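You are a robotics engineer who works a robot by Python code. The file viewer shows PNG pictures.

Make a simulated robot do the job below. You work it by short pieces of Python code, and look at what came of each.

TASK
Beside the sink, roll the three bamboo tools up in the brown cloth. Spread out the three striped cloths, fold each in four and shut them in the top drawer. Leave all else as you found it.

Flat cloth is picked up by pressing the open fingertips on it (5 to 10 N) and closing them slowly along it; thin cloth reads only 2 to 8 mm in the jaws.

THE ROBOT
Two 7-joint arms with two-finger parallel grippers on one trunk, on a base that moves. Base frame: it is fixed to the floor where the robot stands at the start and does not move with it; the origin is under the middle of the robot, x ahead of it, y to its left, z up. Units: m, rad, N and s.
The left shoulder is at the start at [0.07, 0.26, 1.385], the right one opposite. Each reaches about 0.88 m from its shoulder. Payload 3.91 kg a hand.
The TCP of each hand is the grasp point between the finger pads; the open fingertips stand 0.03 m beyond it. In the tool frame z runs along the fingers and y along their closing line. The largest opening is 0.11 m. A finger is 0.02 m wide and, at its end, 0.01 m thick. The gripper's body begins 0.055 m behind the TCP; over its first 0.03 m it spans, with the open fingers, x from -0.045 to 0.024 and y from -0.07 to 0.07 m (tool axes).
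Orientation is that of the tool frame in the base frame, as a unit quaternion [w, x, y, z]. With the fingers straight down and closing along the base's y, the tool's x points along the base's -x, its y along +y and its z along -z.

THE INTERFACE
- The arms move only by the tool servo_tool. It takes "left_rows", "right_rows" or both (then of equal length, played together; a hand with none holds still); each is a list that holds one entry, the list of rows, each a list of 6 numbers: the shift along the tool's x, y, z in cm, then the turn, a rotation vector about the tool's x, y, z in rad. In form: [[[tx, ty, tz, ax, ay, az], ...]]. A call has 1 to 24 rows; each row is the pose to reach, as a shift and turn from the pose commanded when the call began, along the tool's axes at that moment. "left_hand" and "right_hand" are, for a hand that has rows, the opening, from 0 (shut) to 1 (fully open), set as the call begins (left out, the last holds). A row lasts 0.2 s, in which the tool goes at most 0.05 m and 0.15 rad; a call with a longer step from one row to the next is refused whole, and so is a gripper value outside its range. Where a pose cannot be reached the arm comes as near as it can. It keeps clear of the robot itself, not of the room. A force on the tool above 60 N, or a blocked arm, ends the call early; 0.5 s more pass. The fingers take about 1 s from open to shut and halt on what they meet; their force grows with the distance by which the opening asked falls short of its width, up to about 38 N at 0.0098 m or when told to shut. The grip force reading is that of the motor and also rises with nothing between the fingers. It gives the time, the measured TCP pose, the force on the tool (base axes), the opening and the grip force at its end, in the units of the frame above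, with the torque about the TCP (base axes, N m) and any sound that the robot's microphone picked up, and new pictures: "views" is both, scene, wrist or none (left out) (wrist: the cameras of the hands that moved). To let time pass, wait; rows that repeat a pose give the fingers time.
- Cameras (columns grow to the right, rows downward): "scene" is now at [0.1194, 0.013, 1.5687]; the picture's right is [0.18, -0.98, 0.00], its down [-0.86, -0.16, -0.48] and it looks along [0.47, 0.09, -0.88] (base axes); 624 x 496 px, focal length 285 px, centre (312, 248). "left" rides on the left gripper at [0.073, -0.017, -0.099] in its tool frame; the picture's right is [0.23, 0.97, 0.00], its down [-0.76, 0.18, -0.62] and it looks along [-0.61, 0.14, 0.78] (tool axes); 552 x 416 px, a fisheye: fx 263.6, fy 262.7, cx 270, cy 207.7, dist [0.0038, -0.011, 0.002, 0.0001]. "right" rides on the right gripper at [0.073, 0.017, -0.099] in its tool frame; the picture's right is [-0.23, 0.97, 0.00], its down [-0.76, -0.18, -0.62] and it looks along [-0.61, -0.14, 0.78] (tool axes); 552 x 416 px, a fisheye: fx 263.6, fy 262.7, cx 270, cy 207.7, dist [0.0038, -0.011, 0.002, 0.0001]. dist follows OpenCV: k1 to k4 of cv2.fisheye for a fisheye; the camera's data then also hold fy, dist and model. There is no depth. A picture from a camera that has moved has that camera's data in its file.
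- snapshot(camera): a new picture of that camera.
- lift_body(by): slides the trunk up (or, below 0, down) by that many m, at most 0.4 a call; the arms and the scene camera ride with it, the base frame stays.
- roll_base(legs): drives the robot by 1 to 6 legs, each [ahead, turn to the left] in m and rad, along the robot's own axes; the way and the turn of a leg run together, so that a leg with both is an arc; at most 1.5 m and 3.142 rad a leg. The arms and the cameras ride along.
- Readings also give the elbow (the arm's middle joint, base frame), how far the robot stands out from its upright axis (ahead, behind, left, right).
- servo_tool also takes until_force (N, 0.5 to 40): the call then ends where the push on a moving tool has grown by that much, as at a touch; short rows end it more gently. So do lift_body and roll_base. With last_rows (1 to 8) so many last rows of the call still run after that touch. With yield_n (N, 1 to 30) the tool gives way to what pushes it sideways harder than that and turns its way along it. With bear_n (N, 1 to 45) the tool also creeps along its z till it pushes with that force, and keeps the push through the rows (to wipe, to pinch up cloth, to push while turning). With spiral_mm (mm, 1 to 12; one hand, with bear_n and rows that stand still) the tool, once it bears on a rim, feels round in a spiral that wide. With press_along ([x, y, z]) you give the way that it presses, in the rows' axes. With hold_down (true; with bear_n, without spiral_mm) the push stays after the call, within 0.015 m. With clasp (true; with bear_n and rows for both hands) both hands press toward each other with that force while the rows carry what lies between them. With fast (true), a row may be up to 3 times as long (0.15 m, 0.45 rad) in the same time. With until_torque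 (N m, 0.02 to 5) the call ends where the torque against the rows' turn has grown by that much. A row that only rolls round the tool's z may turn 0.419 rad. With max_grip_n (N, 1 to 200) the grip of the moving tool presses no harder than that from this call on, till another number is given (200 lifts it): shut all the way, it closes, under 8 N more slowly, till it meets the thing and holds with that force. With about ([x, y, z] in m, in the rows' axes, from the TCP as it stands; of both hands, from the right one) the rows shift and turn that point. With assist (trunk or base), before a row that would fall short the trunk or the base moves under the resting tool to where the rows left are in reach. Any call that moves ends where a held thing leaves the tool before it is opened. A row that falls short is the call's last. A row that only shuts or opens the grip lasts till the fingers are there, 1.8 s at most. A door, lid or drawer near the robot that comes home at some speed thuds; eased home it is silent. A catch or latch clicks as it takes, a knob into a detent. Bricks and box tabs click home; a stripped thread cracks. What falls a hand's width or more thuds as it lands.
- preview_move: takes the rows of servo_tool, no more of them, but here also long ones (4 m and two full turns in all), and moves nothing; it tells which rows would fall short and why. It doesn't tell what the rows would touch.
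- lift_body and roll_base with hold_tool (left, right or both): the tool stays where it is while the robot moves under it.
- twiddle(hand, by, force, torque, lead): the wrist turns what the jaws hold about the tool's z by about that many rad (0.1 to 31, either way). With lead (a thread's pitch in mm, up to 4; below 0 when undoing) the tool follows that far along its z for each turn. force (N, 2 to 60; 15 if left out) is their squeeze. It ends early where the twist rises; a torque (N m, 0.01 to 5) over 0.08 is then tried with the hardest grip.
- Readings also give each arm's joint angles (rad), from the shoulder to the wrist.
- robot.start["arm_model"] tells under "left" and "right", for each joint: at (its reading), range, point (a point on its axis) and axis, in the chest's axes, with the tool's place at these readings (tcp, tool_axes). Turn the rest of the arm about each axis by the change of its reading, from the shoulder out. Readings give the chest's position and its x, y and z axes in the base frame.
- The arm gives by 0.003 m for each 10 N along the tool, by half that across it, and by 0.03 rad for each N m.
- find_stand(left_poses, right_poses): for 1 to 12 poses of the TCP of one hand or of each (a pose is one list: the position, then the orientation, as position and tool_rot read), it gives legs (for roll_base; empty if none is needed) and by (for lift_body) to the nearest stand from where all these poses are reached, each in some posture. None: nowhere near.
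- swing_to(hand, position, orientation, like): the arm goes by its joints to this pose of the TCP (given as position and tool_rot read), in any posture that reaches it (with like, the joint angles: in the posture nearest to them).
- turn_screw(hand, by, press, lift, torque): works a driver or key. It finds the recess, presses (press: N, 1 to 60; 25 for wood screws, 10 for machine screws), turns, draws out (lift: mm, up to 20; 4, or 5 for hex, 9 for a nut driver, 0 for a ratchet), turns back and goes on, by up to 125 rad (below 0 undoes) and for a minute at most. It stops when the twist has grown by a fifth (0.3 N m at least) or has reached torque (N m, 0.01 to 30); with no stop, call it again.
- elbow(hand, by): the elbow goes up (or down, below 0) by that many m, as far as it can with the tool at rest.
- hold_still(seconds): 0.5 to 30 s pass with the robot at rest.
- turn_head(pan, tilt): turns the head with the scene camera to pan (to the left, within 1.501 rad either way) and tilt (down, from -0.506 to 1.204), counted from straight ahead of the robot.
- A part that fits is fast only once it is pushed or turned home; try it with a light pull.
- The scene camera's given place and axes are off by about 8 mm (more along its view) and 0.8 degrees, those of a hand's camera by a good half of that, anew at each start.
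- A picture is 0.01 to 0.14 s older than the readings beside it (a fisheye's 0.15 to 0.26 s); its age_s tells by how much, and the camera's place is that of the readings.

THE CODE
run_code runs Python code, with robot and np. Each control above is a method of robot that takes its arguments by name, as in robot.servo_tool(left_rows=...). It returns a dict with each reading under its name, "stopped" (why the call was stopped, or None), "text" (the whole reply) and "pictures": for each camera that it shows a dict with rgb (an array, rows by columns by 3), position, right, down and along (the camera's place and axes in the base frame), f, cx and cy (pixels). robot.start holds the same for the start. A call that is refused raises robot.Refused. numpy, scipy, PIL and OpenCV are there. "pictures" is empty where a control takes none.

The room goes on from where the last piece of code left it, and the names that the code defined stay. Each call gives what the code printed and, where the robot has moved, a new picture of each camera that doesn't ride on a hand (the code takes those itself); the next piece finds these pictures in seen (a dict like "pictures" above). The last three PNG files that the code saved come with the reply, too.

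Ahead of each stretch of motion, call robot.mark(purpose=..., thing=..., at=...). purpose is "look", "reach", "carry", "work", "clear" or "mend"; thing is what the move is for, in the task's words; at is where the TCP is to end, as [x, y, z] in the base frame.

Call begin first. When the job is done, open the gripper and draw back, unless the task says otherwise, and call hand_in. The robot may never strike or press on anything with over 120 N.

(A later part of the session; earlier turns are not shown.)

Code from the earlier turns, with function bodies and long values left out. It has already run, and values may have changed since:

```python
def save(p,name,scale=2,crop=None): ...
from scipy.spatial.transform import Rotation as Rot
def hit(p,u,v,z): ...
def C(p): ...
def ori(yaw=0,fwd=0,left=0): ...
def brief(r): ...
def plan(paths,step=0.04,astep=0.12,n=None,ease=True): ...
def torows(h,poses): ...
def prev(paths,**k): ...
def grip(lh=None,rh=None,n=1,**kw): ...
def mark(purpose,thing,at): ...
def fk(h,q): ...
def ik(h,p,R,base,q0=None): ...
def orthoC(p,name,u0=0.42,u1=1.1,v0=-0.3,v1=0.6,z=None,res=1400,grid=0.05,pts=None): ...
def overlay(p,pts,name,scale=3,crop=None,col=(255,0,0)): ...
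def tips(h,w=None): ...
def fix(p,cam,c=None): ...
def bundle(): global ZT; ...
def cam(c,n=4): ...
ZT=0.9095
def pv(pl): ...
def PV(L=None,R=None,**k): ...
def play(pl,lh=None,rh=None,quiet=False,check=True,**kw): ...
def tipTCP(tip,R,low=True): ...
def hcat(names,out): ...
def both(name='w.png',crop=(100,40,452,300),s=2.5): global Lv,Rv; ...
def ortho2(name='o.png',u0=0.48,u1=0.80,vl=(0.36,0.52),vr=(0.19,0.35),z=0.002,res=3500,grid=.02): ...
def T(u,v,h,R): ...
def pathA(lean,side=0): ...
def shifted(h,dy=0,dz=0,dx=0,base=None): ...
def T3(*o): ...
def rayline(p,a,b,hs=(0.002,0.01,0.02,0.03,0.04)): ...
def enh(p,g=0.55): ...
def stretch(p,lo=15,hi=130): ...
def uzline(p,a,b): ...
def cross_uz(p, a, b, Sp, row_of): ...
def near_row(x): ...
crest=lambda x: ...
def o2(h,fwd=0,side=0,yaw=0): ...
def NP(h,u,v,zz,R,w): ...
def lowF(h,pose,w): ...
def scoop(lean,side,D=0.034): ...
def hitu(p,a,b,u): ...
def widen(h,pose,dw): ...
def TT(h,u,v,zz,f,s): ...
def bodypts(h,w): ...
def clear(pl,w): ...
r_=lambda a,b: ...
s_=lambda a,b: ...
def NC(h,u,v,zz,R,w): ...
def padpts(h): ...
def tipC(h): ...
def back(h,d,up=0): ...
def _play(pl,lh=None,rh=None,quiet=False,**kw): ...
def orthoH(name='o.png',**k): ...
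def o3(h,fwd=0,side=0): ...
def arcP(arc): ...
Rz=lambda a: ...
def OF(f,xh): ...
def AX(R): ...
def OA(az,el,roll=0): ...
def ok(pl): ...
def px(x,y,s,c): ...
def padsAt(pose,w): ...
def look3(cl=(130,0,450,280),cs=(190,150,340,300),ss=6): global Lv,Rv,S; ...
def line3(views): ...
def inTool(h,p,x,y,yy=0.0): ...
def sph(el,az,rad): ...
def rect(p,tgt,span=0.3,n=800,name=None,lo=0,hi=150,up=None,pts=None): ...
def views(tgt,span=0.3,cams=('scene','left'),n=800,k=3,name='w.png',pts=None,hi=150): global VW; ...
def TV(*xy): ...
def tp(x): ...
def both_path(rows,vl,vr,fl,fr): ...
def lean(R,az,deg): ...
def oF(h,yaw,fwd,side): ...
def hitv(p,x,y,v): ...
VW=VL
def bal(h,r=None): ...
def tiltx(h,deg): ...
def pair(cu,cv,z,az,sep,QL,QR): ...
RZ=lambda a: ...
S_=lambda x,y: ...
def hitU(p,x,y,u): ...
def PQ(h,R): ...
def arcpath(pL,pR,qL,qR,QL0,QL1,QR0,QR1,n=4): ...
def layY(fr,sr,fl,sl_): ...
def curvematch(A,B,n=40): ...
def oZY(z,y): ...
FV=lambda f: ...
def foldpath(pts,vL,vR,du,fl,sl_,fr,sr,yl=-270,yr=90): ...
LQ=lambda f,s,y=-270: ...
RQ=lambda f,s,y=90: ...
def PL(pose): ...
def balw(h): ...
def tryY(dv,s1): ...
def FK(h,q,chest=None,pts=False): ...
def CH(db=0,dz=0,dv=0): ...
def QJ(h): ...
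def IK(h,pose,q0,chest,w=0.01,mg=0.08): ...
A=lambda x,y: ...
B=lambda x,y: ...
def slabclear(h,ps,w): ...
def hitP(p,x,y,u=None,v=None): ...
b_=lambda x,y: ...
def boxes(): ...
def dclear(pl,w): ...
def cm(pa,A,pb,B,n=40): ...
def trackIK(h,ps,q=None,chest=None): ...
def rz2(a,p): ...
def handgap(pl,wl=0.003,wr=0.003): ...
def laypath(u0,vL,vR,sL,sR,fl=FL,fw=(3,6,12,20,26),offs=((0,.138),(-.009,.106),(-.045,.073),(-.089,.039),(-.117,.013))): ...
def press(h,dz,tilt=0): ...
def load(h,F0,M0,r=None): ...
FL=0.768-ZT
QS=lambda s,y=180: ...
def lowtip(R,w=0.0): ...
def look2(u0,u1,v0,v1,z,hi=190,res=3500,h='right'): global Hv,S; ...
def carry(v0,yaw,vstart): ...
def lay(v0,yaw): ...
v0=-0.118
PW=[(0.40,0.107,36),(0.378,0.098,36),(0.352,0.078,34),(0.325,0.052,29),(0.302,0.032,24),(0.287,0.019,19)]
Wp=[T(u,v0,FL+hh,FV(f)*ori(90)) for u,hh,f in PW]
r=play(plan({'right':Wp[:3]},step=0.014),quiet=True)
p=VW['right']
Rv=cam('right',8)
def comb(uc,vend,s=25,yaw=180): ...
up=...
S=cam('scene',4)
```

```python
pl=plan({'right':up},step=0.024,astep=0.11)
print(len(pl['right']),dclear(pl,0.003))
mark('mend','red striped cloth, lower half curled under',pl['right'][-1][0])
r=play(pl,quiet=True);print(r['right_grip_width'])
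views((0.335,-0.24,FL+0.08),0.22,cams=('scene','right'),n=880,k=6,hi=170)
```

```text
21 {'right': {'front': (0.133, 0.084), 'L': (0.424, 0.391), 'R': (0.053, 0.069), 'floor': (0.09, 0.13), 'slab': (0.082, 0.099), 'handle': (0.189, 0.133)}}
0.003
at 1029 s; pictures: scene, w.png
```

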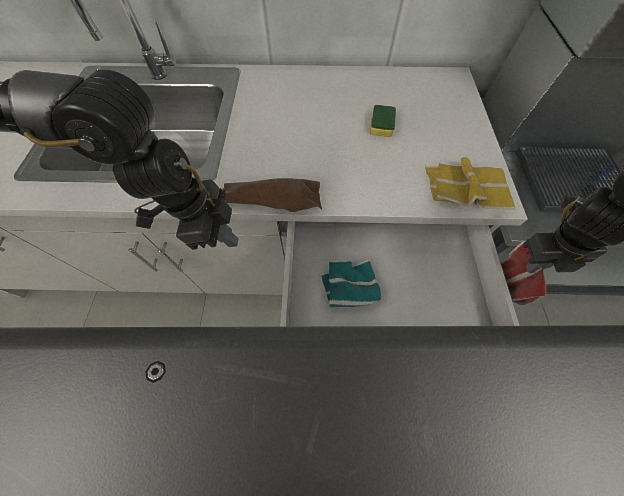

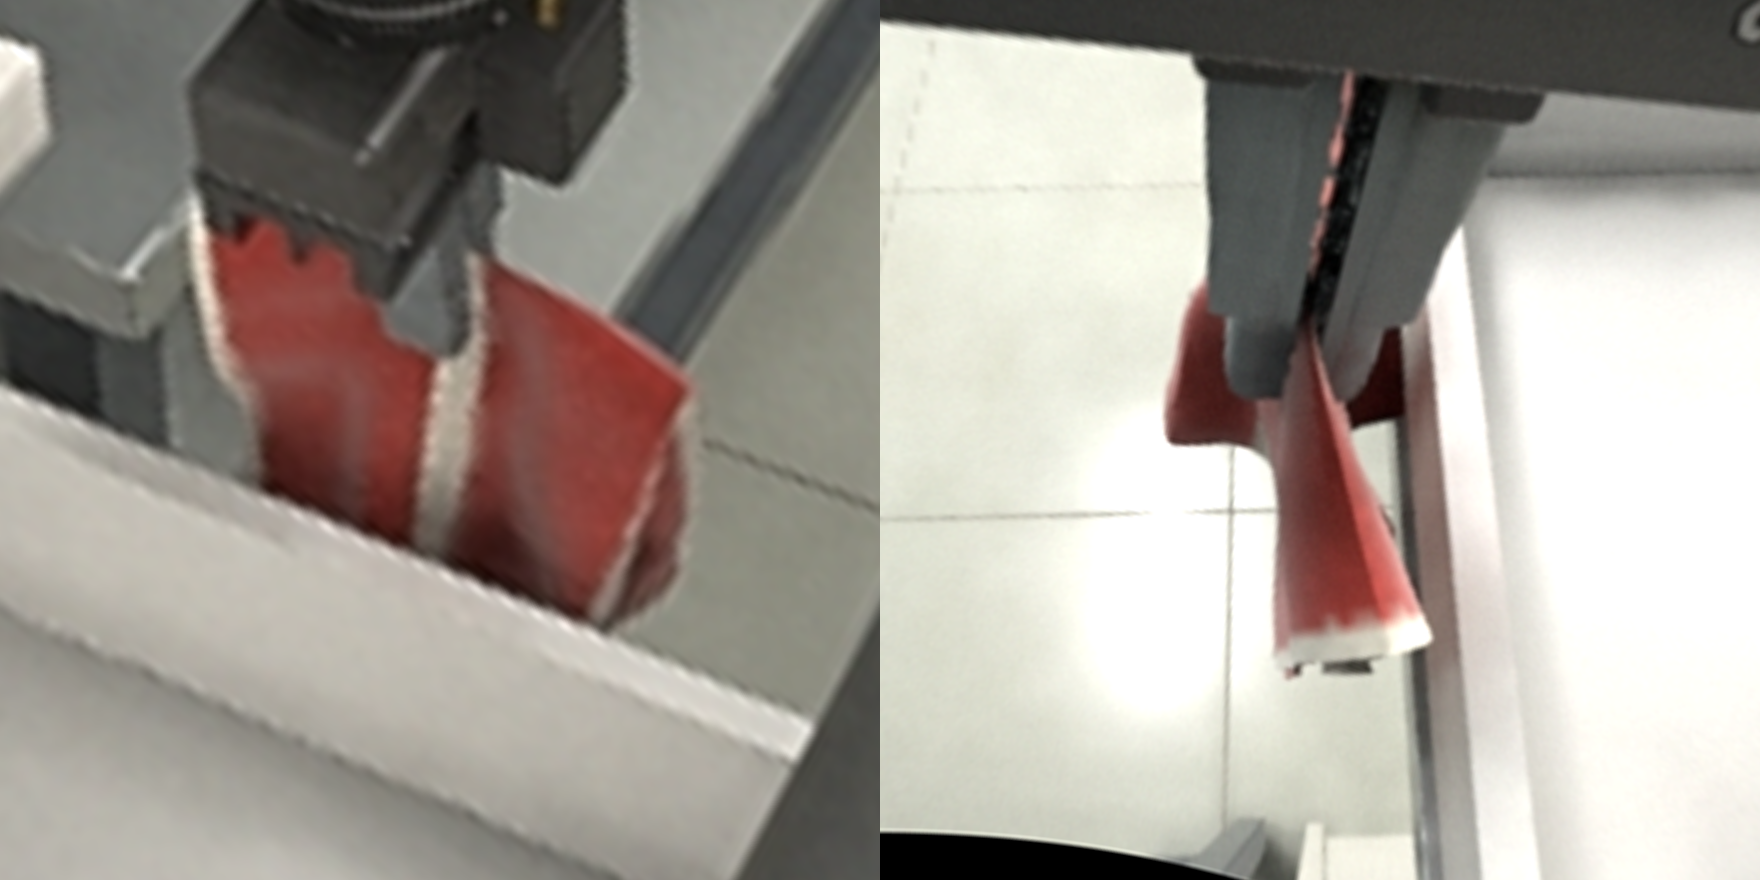

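```python
Wp=comb(0.335,0.04,22)
mark('work','red striped cloth, second fold',Wp[-1][0])
pl=plan({'right':Wp[:4]},step=0.014,astep=0.08);print(len(pl['right']),dclear(pl,0.003))
r=play(pl,quiet=True);print(r['right_grip_width'],r['right_contact_force'])
views((0.335,-0.185,FL+0.07),0.22,cams=('scene','right'),n=880,k=6,hi=170)
```

```text
10 {'right': {'front': (0.156, 0.121), 'L': (0.428, 0.368), 'R': (0.015, 0.078), 'floor': (0.061, 0.117), 'slab': (0.112, 0.031), 'handle': (0.199, 0.156)}}
0.003 [1.3, 1.8, 0.5]
at 1032 s; pictures: scene, w.png
```

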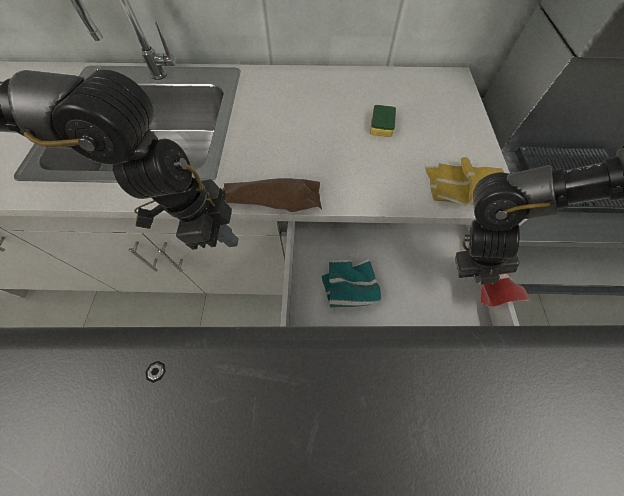

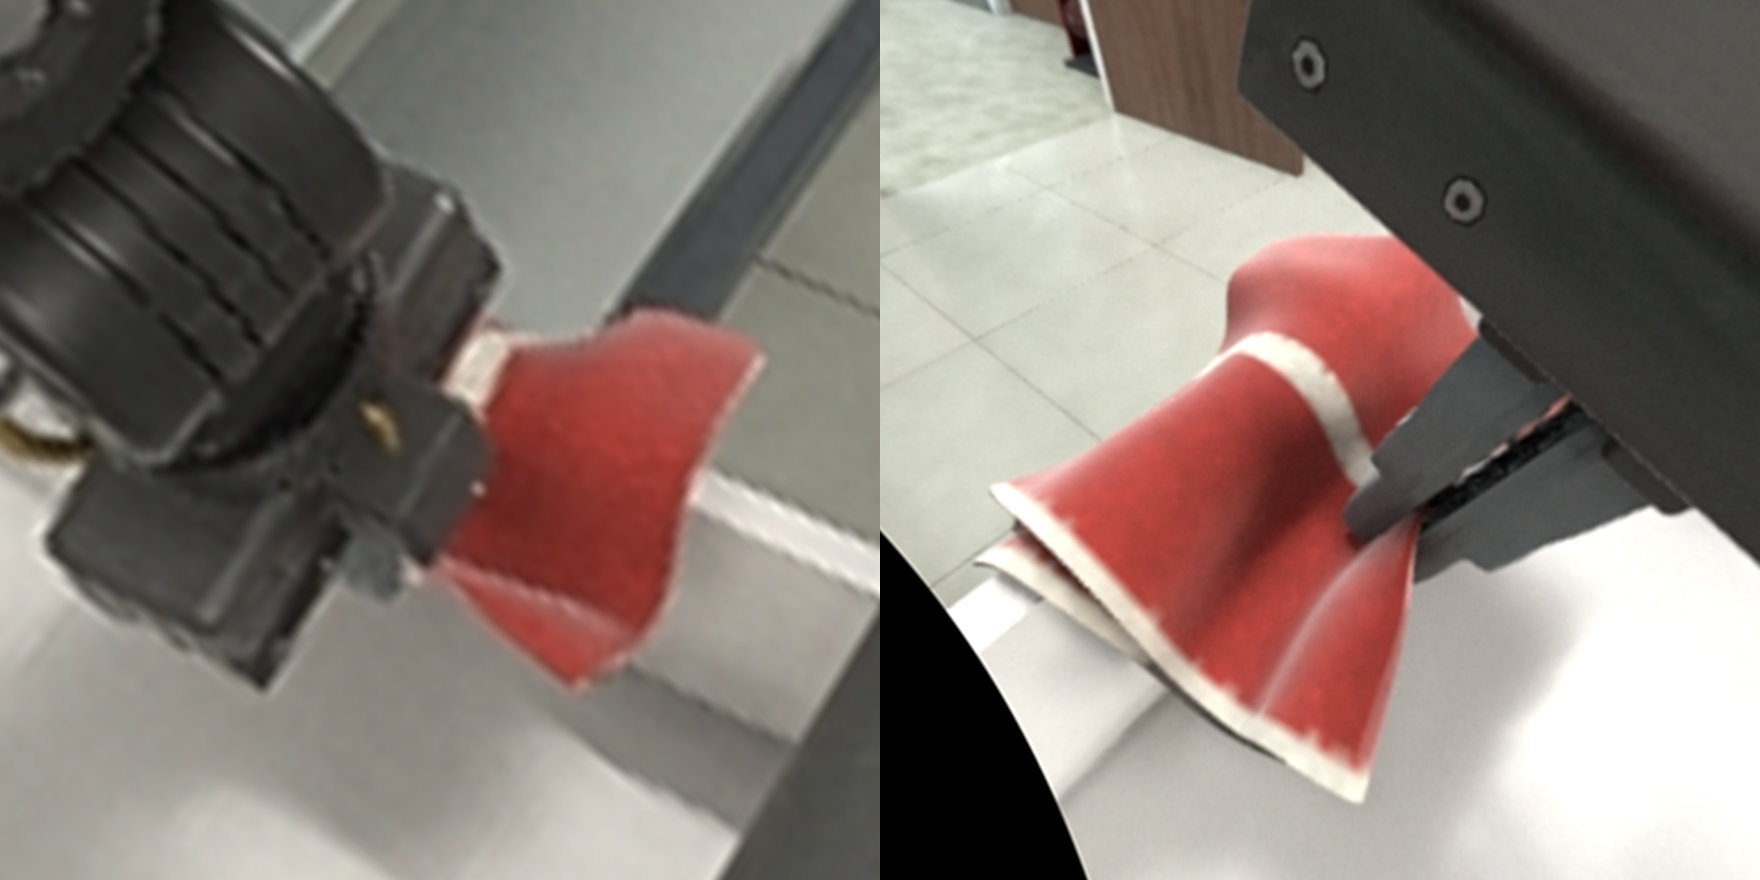

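```python
pl=plan({'right':Wp[4:6]},step=0.012,astep=0.08);print(len(pl['right']),dclear(pl,0.003))
r=play(pl,quiet=True);print(r['right_grip_width'],r['right_contact_force'])
views((0.335,-0.15,FL+0.035),0.22,cams=('scene','right'),n=880,k=6,hi=170)
```

```text
7 {'right': {'front': (0.156, 0.121), 'L': (0.369, 0.295), 'R': (0.027, 0.064), 'floor': (0.022, 0.068), 'slab': (0.112, 0.024), 'handle': (0.178, 0.14)}}
0.003 [1.4, 1.9, 0.6]
at 1034 s; pictures: scene, w.png
```

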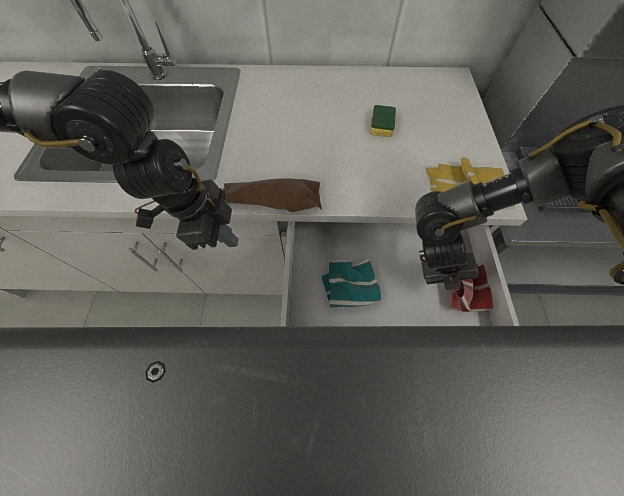

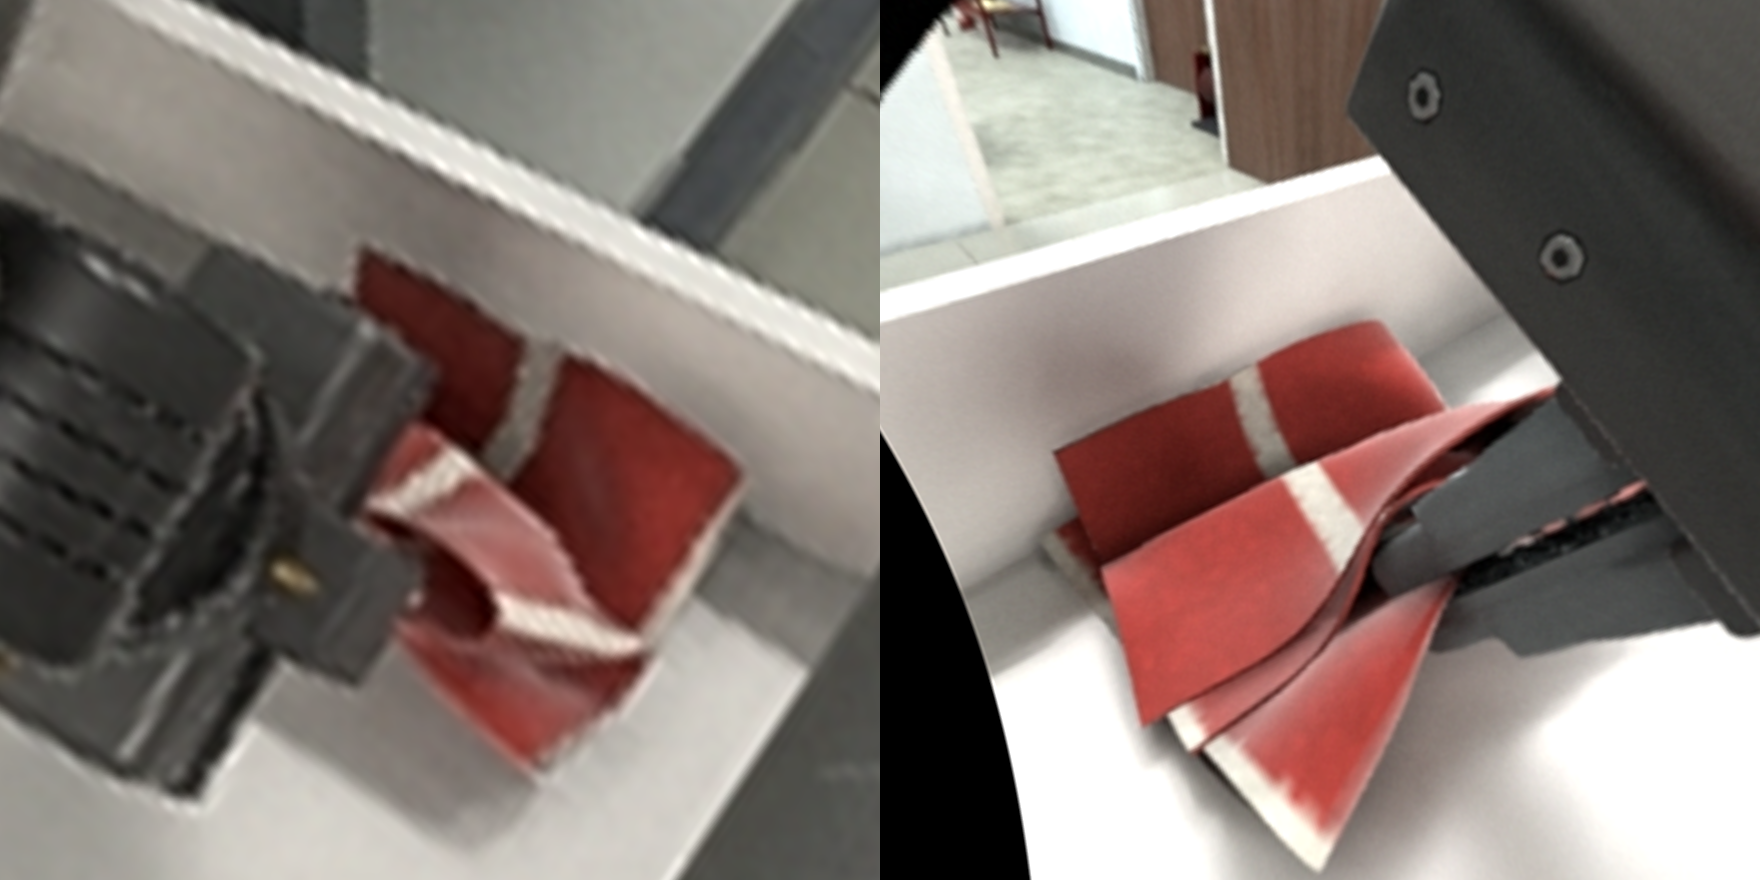

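```python
mark('mend','red striped cloth, upper half tipped back',T(0.335,-0.108,FL+0.06,QS(-14))[0])
pl=plan({'right':[T(0.335,-0.105,FL+0.04,QS(-22)),T(0.335,-0.108,FL+0.06,QS(-14))]},step=0.012,astep=0.08);print(len(pl['right']),dclear(pl,0.003))
r=play(pl,quiet=True);print(r['right_grip_width'],r['right_contact_force'])
views((0.335,-0.145,FL+0.035),0.22,cams=('scene','right'),n=880,k=6,hi=170)
```

```text
5 {'right': {'front': (0.156, 0.121), 'L': (0.369, 0.302), 'R': (0.075, 0.081), 'floor': (0.027, 0.076), 'slab': (0.112, 0.024), 'handle': (0.178, 0.141)}}
0.003 [0.7, 1.5, 0.4]
at 1035 s; pictures: scene, w.png
```

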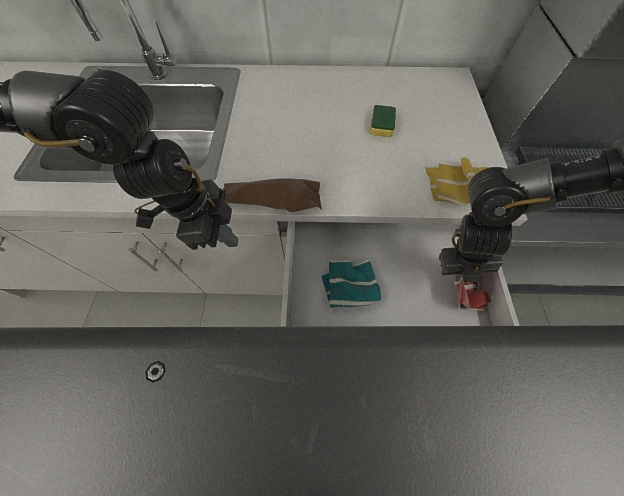

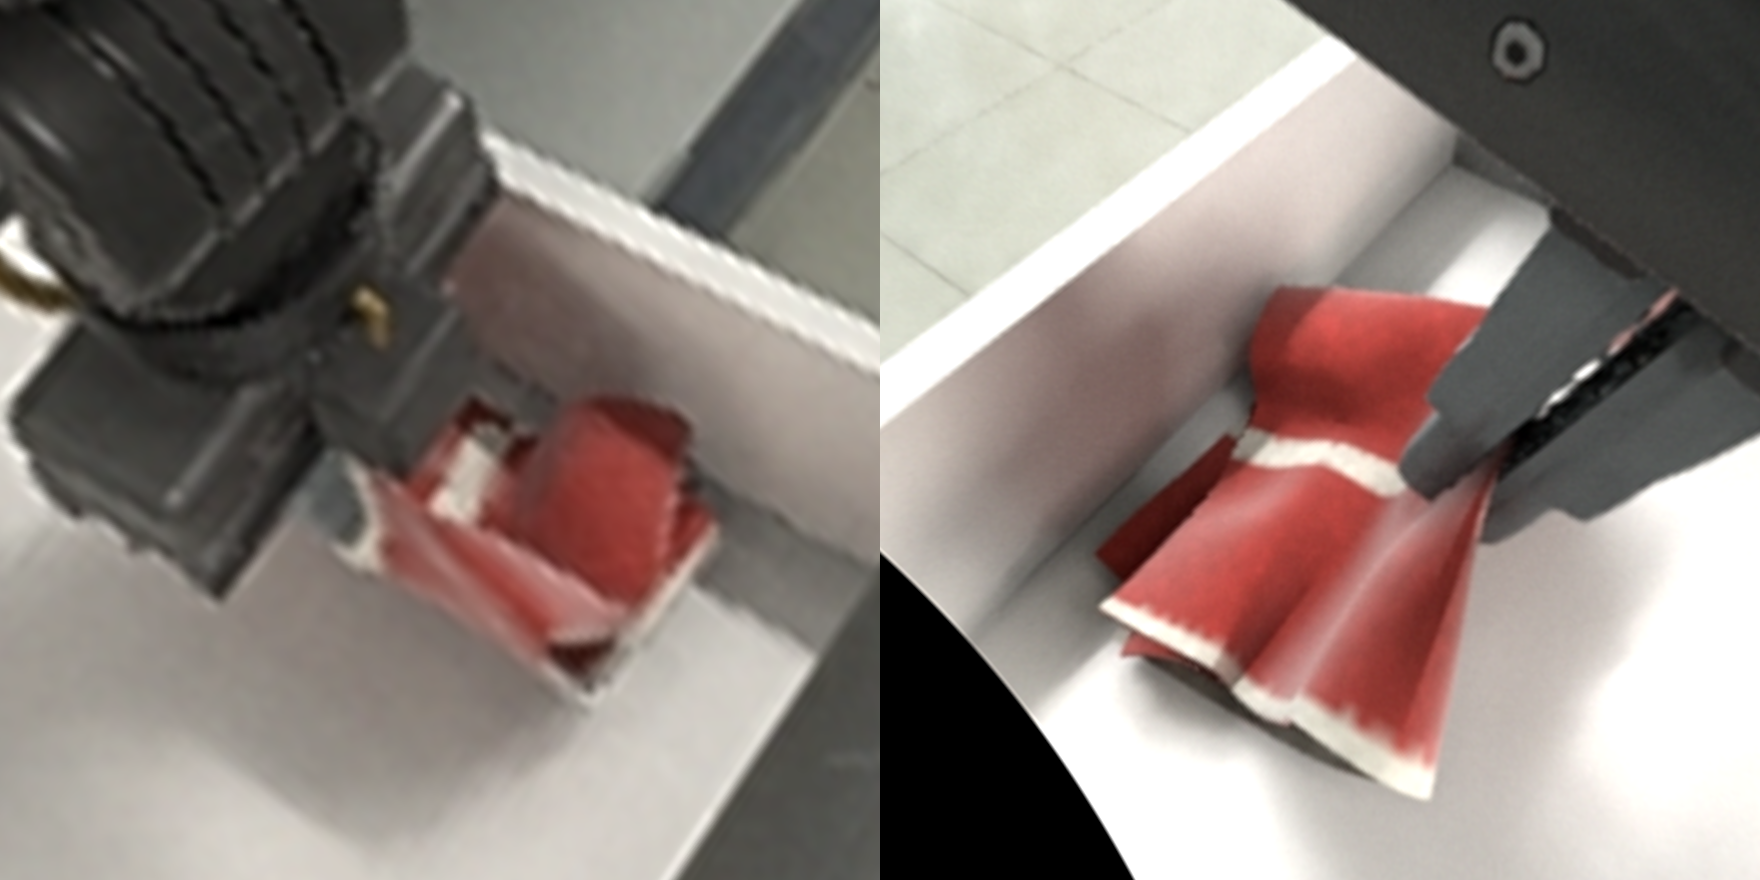

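```python
pl=plan({'right':[T(0.335,-0.085,FL+0.048,QS(-22)),T(0.335,-0.055,FL+0.03,QS(-30)),T(0.335,-0.025,FL+0.019,QS(-34))]},step=0.014,astep=0.08);print(len(pl['right']),dclear(pl,0.003))
mark('work','red striped cloth, second fold',pl['right'][-1][0])
r=play(pl,quiet=True);print(r['right_grip_width'],r['right_contact_force'])
views((0.335,-0.06,FL+0.015),0.22,cams=('scene','right'),n=880,k=6,hi=170)
```

```text
9 {'right': {'front': (0.156, 0.121), 'L': (0.278, 0.196), 'R': (0.08, 0.092), 'floor': (0.02, 0.056), 'slab': (0.112, 0.024), 'handle': (0.174, 0.139)}}
0.003 [1.4, 1.8, 0.4]
at 1038 s; pictures: scene, w.png
```

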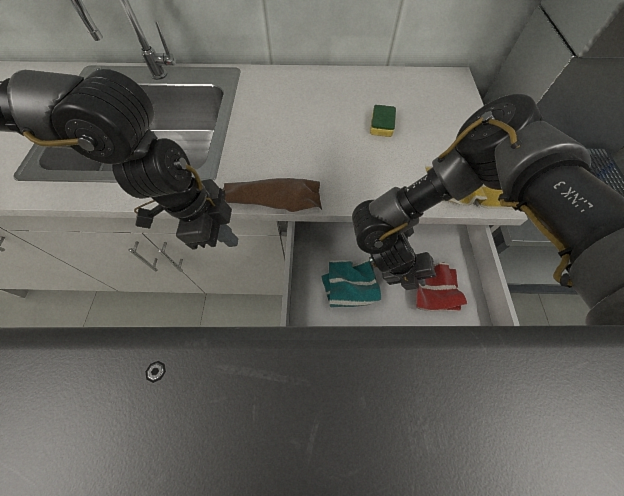

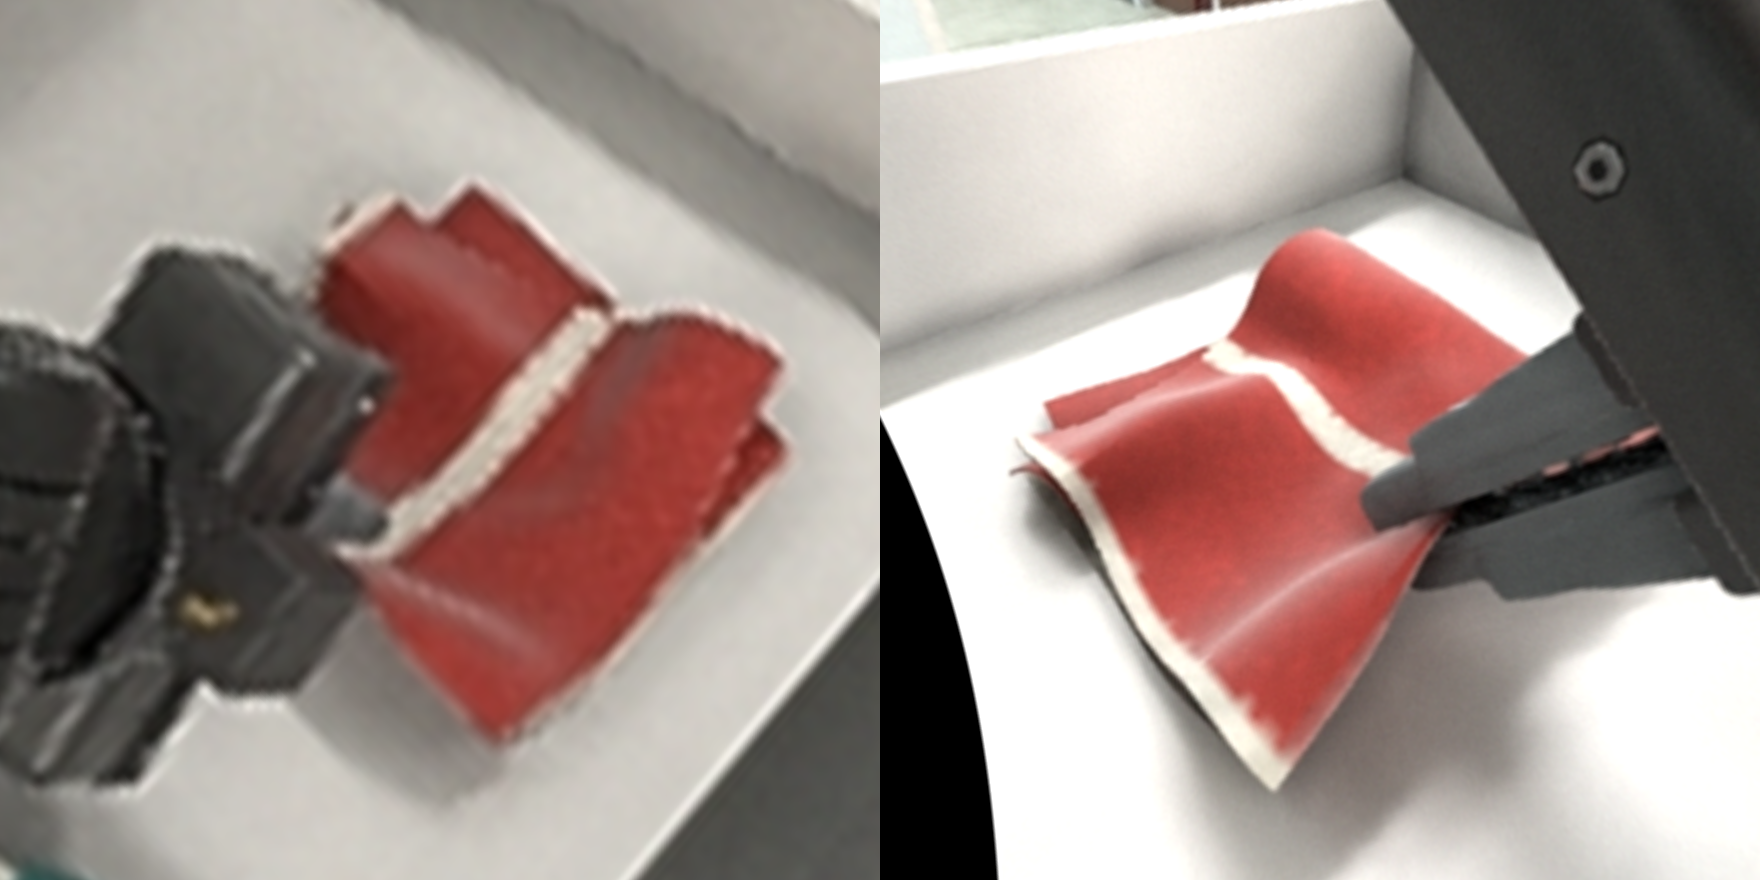

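```python
pl=plan({'right':[T(0.335,0.040,FL+0.017,QS(-36))]},step=0.016,astep=0.08);print(len(pl['right']),dclear(pl,0.003))
mark('carry','red striped cloth',pl['right'][-1][0])
r=play(pl,quiet=True);print(r['right_grip_width'],r['right_contact_force'])
Rv=cam('right',6);save(stretch(Rv,0,170),'b.png',2)
S=cam('scene',6);orthoC(stretch(S,0,170),'o.png',0.23,0.46,-0.2,0.3,z=0.778,res=3000,grid=0.02)
```

```text
6 {'right': {'front': (0.156, 0.12), 'L': (0.212, 0.133), 'R': (0.167, 0.173), 'floor': (0.018, 0.051), 'slab': (0.113, 0.024), 'handle': (0.174, 0.139)}}
0.003 [1.5, 1.7, 0.3]
at 1040 s; pictures: scene, b.png, o.png
```

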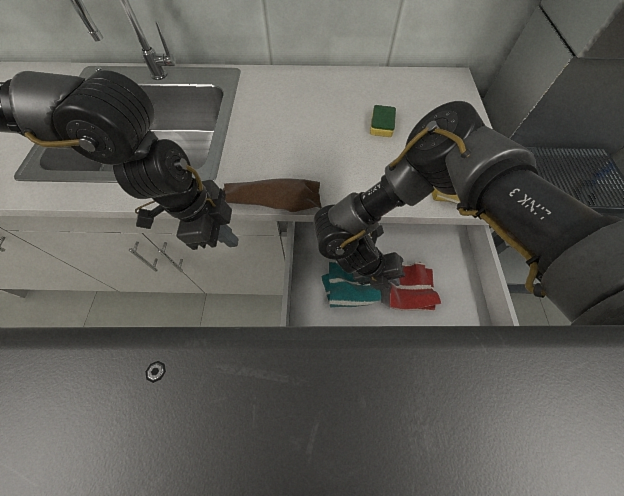

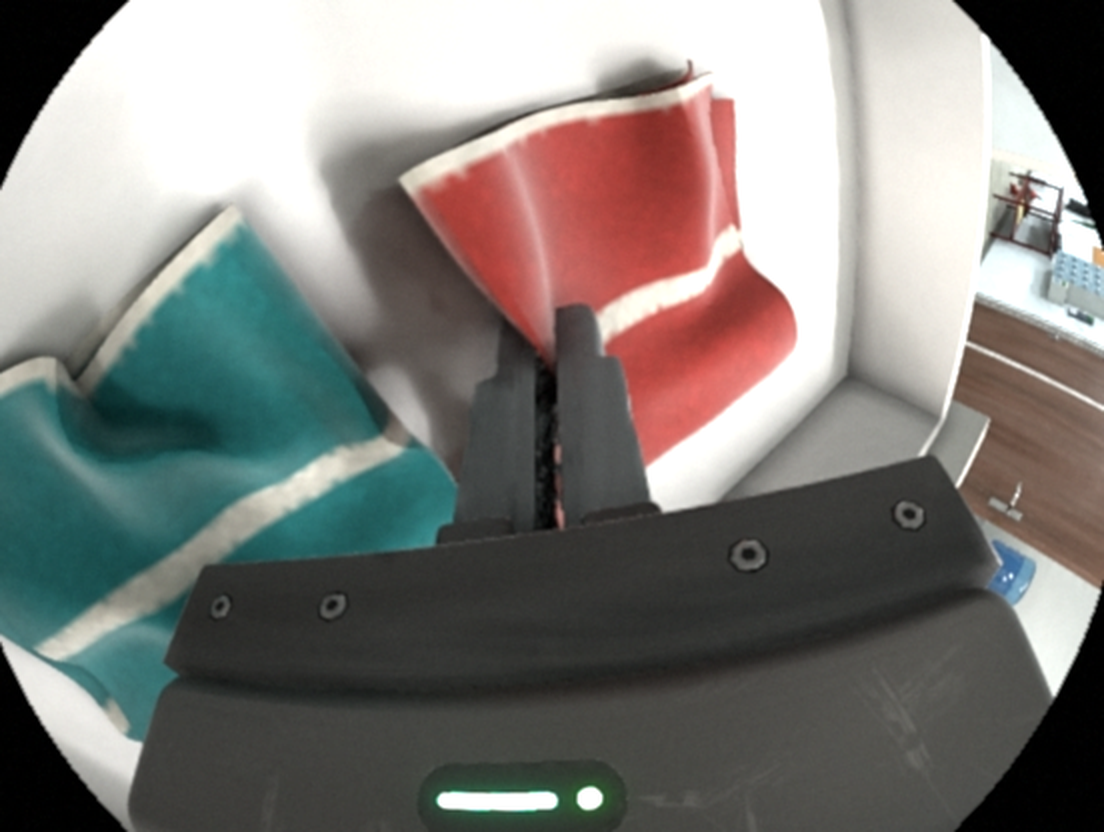

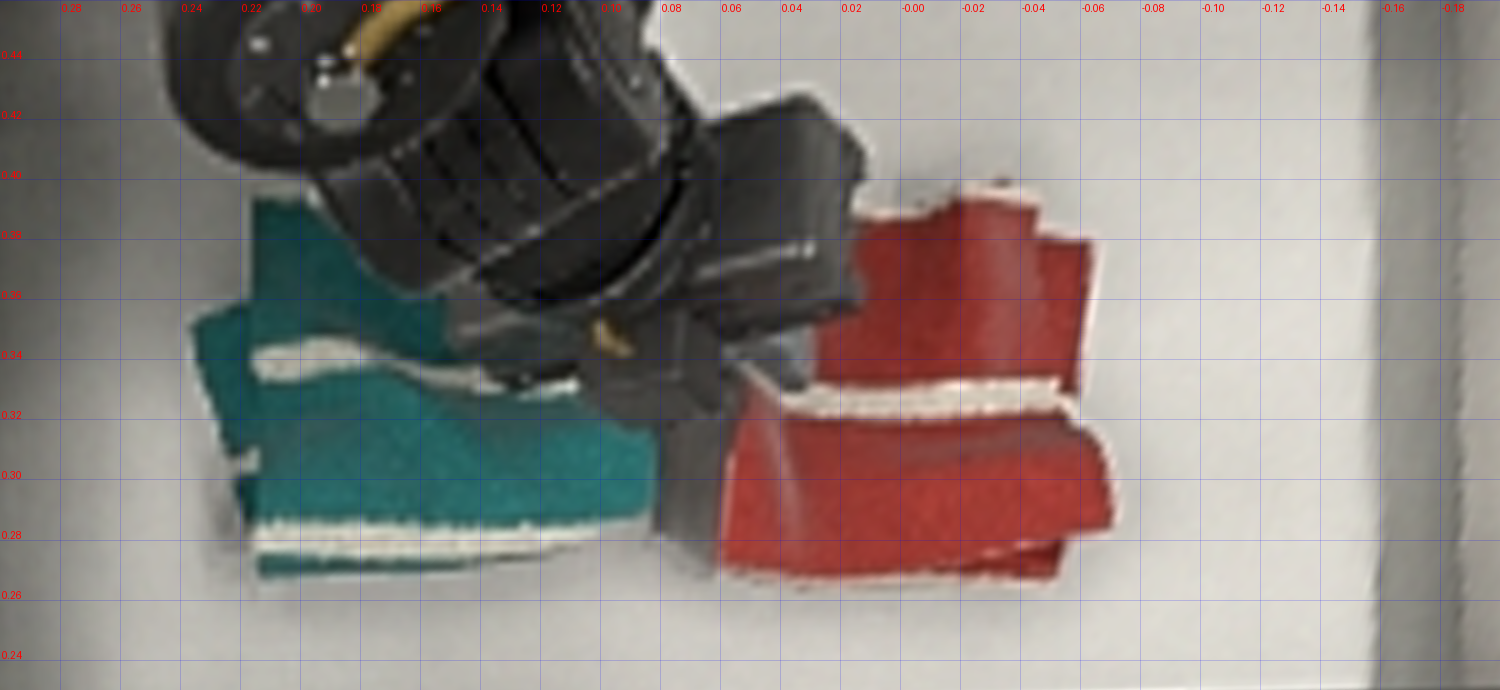

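```python
pl=plan({'right':[T(0.335,0.046,FL+0.018,QS(-36)),T(0.335,0.060,FL+0.028,QS(-34)),T(0.335,0.075,FL+0.052,QS(-26)),T(0.335,0.085,FL+0.10,QS(-8))]},step=0.011,astep=0.08)
pl['right']=[pl['right'][0]]*2+pl['right'];print(len(pl['right']),dclear(pl,0.024))
mark('clear','red striped cloth',pl['right'][-1][0])
r=play(pl,rh=0.024,quiet=True);print(r['right_grip_width'],r['right_contact_force'])
Rv=cam('right',6);save(stretch(Rv,0,170),'b.png',2.2)
S=cam('scene',6);orthoC(stretch(S,0,170),'o.png',0.23,0.46,-0.2,0.3,z=0.778,res=3000,grid=0.02)
```

```text
13 {'right': {'front': (0.156, 0.12), 'L': (0.179, 0.123), 'R': (0.223, 0.237), 'floor': (0.012, 0.051), 'slab': (0.112, 0.024), 'handle': (0.174, 0.139)}}
0.0243 [1.1, 1.9, 0.4]
at 1043 s; pictures: scene, b.png, o.png
```

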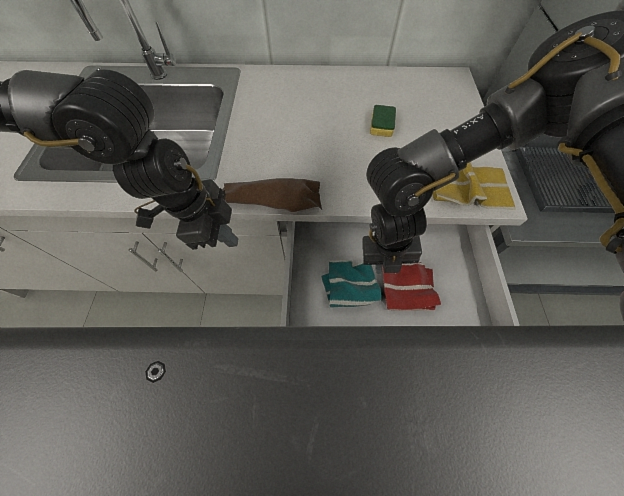

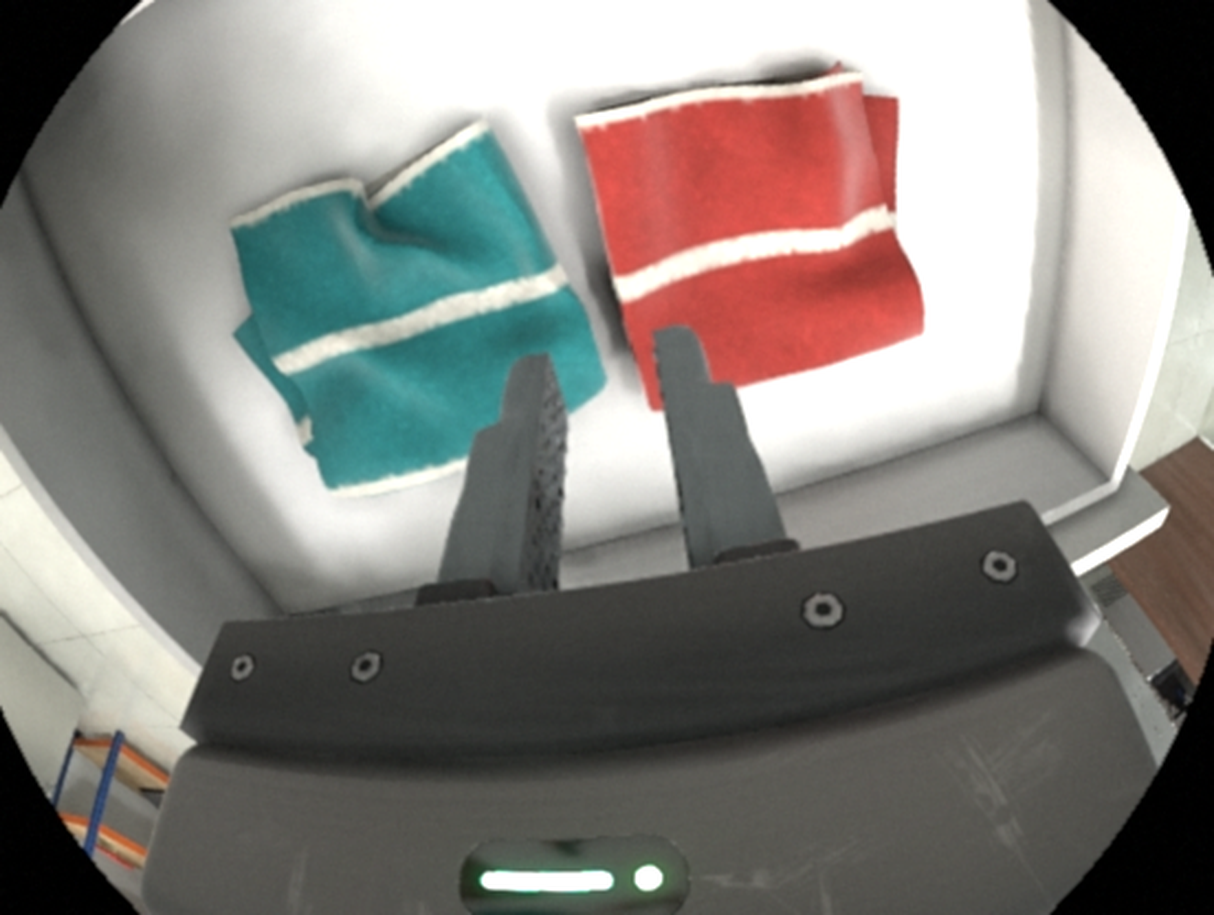

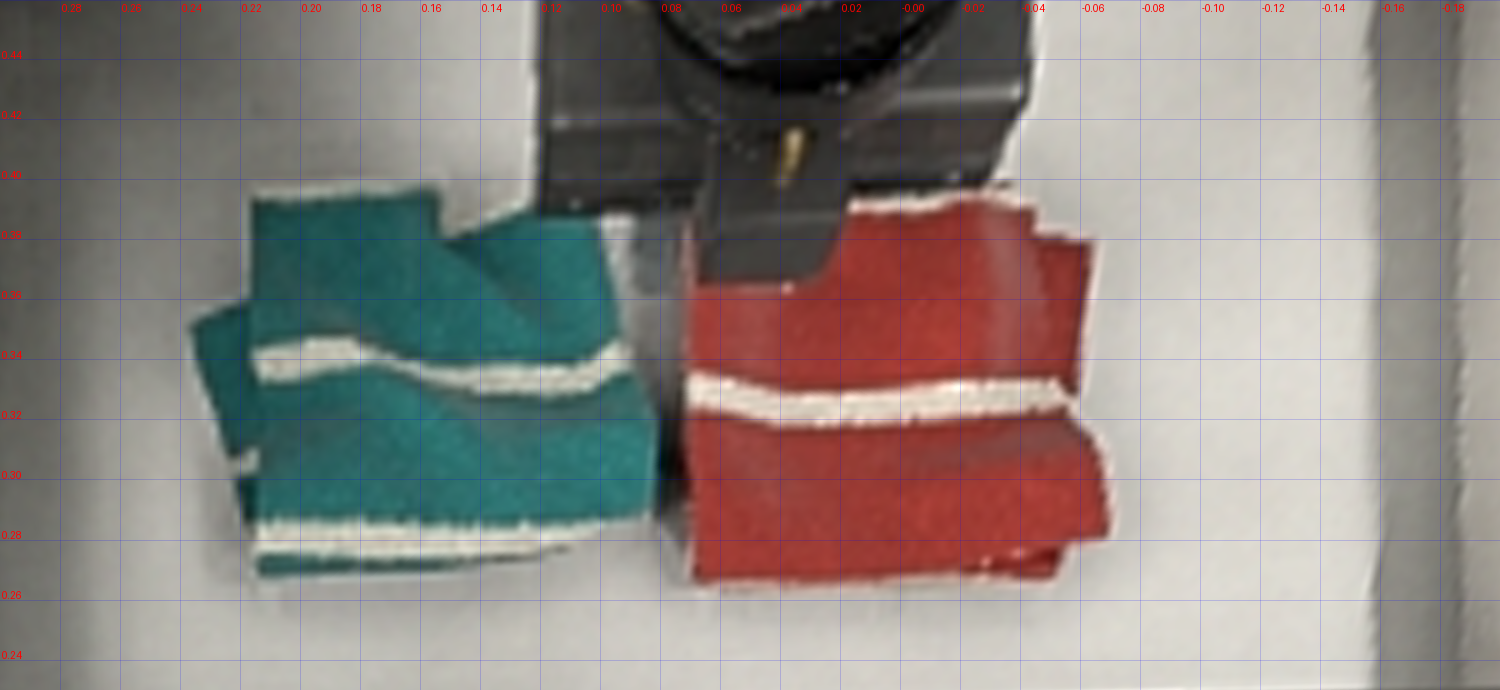

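```python
views((0.335,0.17,FL+0.01),0.18,cams=('scene','right'),n=880,k=12,hi=130)
Lv=cam('left',12);rect(Lv,(0.335,0.18,FL+0.01),0.2,800,'a.png',hi=130)
```

```text
at 1043 s; pictures: w.png, a.png
```

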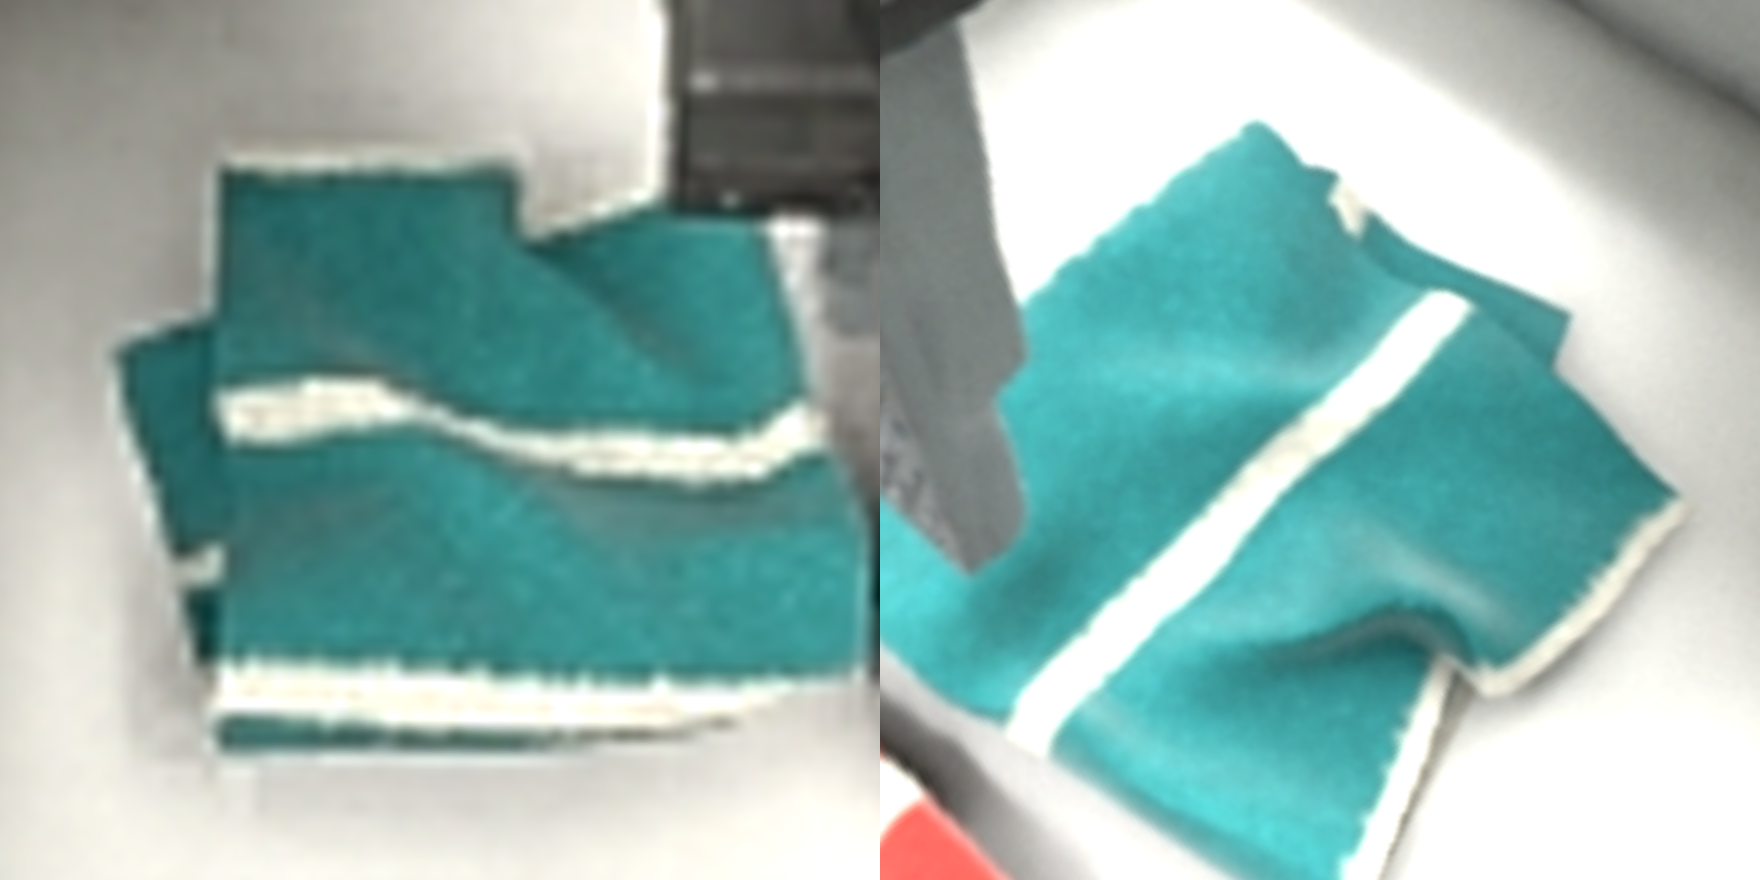

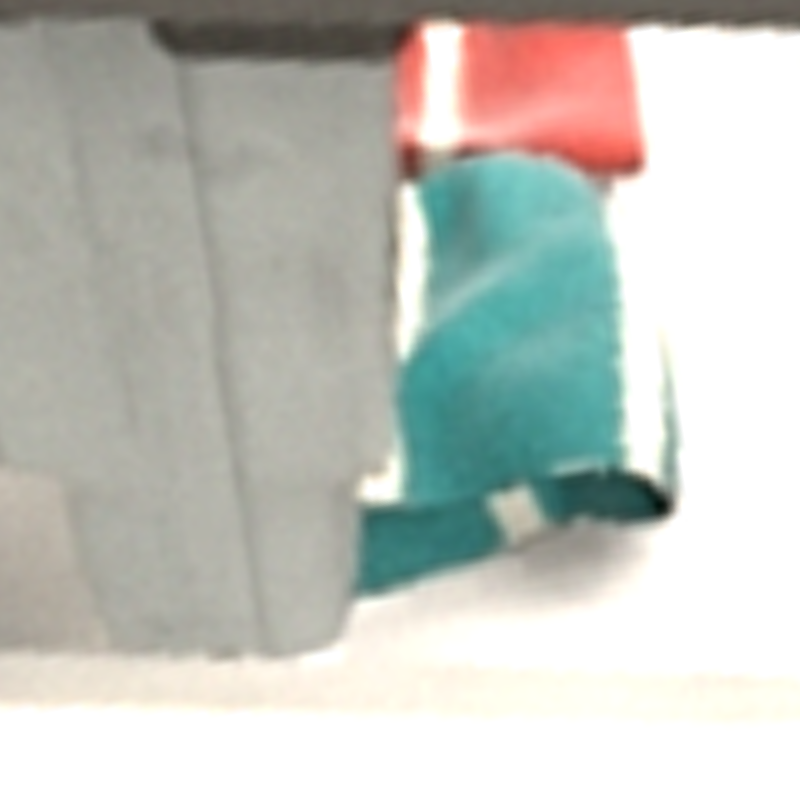

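```python
QY=ori(180)
R=[T(0.36,0.03,0.02,QY),T(0.46,-0.10,0.085,QY),T(0.565,-0.20,0.06,QY),T(0.572,-0.205,0.014,QY)]
for f,s in [(20,40),(25,45),(30,35)]:
    QL_=LQ(f,s,-90)
    L=[T(0.42,0.30,0.10,LQ(5,22,-90)),T(0.53,0.08,0.09,LQ(f*0.7,s*0.85,-90)),T(0.585,-0.07,0.05,QL_),T(0.587,-0.092,0.02,QL_)]
    pl=plan({'left':L,'right':R})
    print(f,s,len(pl['left']),pv(pl)['text'][:260],clear(pl,0.024),handgap(pl,0,0.024),lowtip(QL_).round(4))
```

```text
20 40 16 left hand would fall short: row 13, 14, 15, 16 (row 13: joint 2 at its end (1 is at the shoulder); short by 0.012 m and 0.0 rad; no clear posture reaches the last pose from here; with assist the robot looks for a place from which the rows are in reach) {'left': (0.0075, 0.0295), 'right': (0.014, 0.0838)} 0.063 [-0.0063  0.0077 -0.0091]
25 45 16 left hand would fall short: row 14, 15, 16 (row 14: joint 2 at its end (1 is at the shoulder); short by 0.025 m and 0.035 rad; no clear posture reaches the last pose from here; with assist the robot looks for a place from which the rows are in reach) {'left': (0.0054, 0.0138), 'right': (0.014, 0.0838)} 0.073 [-0.0052  0.0071 -0.0102]
30 35 16 left hand would fall short: row 13, 14, 15, 16 (row 13: joint 2 at its end (1 is at the shoulder); short by 0.005 m and 0.0 rad; no clear posture reaches the last pose from here; with assist the robot looks for a place from which the rows are in reach) {'left': (0.0052, 0.0327), 'right': (0.014, 0.0838)} 0.056 [-0.0049  0.0082 -0.0095]
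at 1043 s; pictures: scene
```

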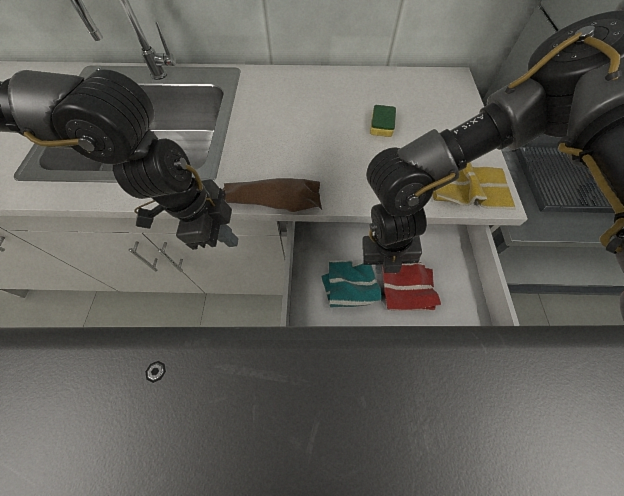

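```python
QY=ori(180)*Rot.from_rotvec([np.radians(0.2),0,0])
R=[T(0.36,0.03,0.02,QY),T(0.46,-0.08,0.085,QY),T(0.572,-0.136,0.07,QY),T(0.578,-0.138,0.014,QY)]
pl=plan({'right':R},step=0.035);print(len(pl['right']),dclear(pl,0.066))
mark('mend','yellow striped cloth, smoothing the ruck',R[-1][0])
r=play(pl,rh=0.066,quiet=True)
F0=np.array(r['right_contact_force']);M0=np.array(r['right_moment'])
look2(0.47,0.66,-0.27,-0.02,ZT+0.002)
```

```text
14 {'right': {'front': (0.159, 0.149), 'L': (0.197, 0.196), 'R': (0.079, 0.161), 'floor': (0.115, 0.196), 'slab': (0.014, 0.087), 'handle': (0.189, 0.203)}}
at 1046 s; pictures: scene, o.png
```

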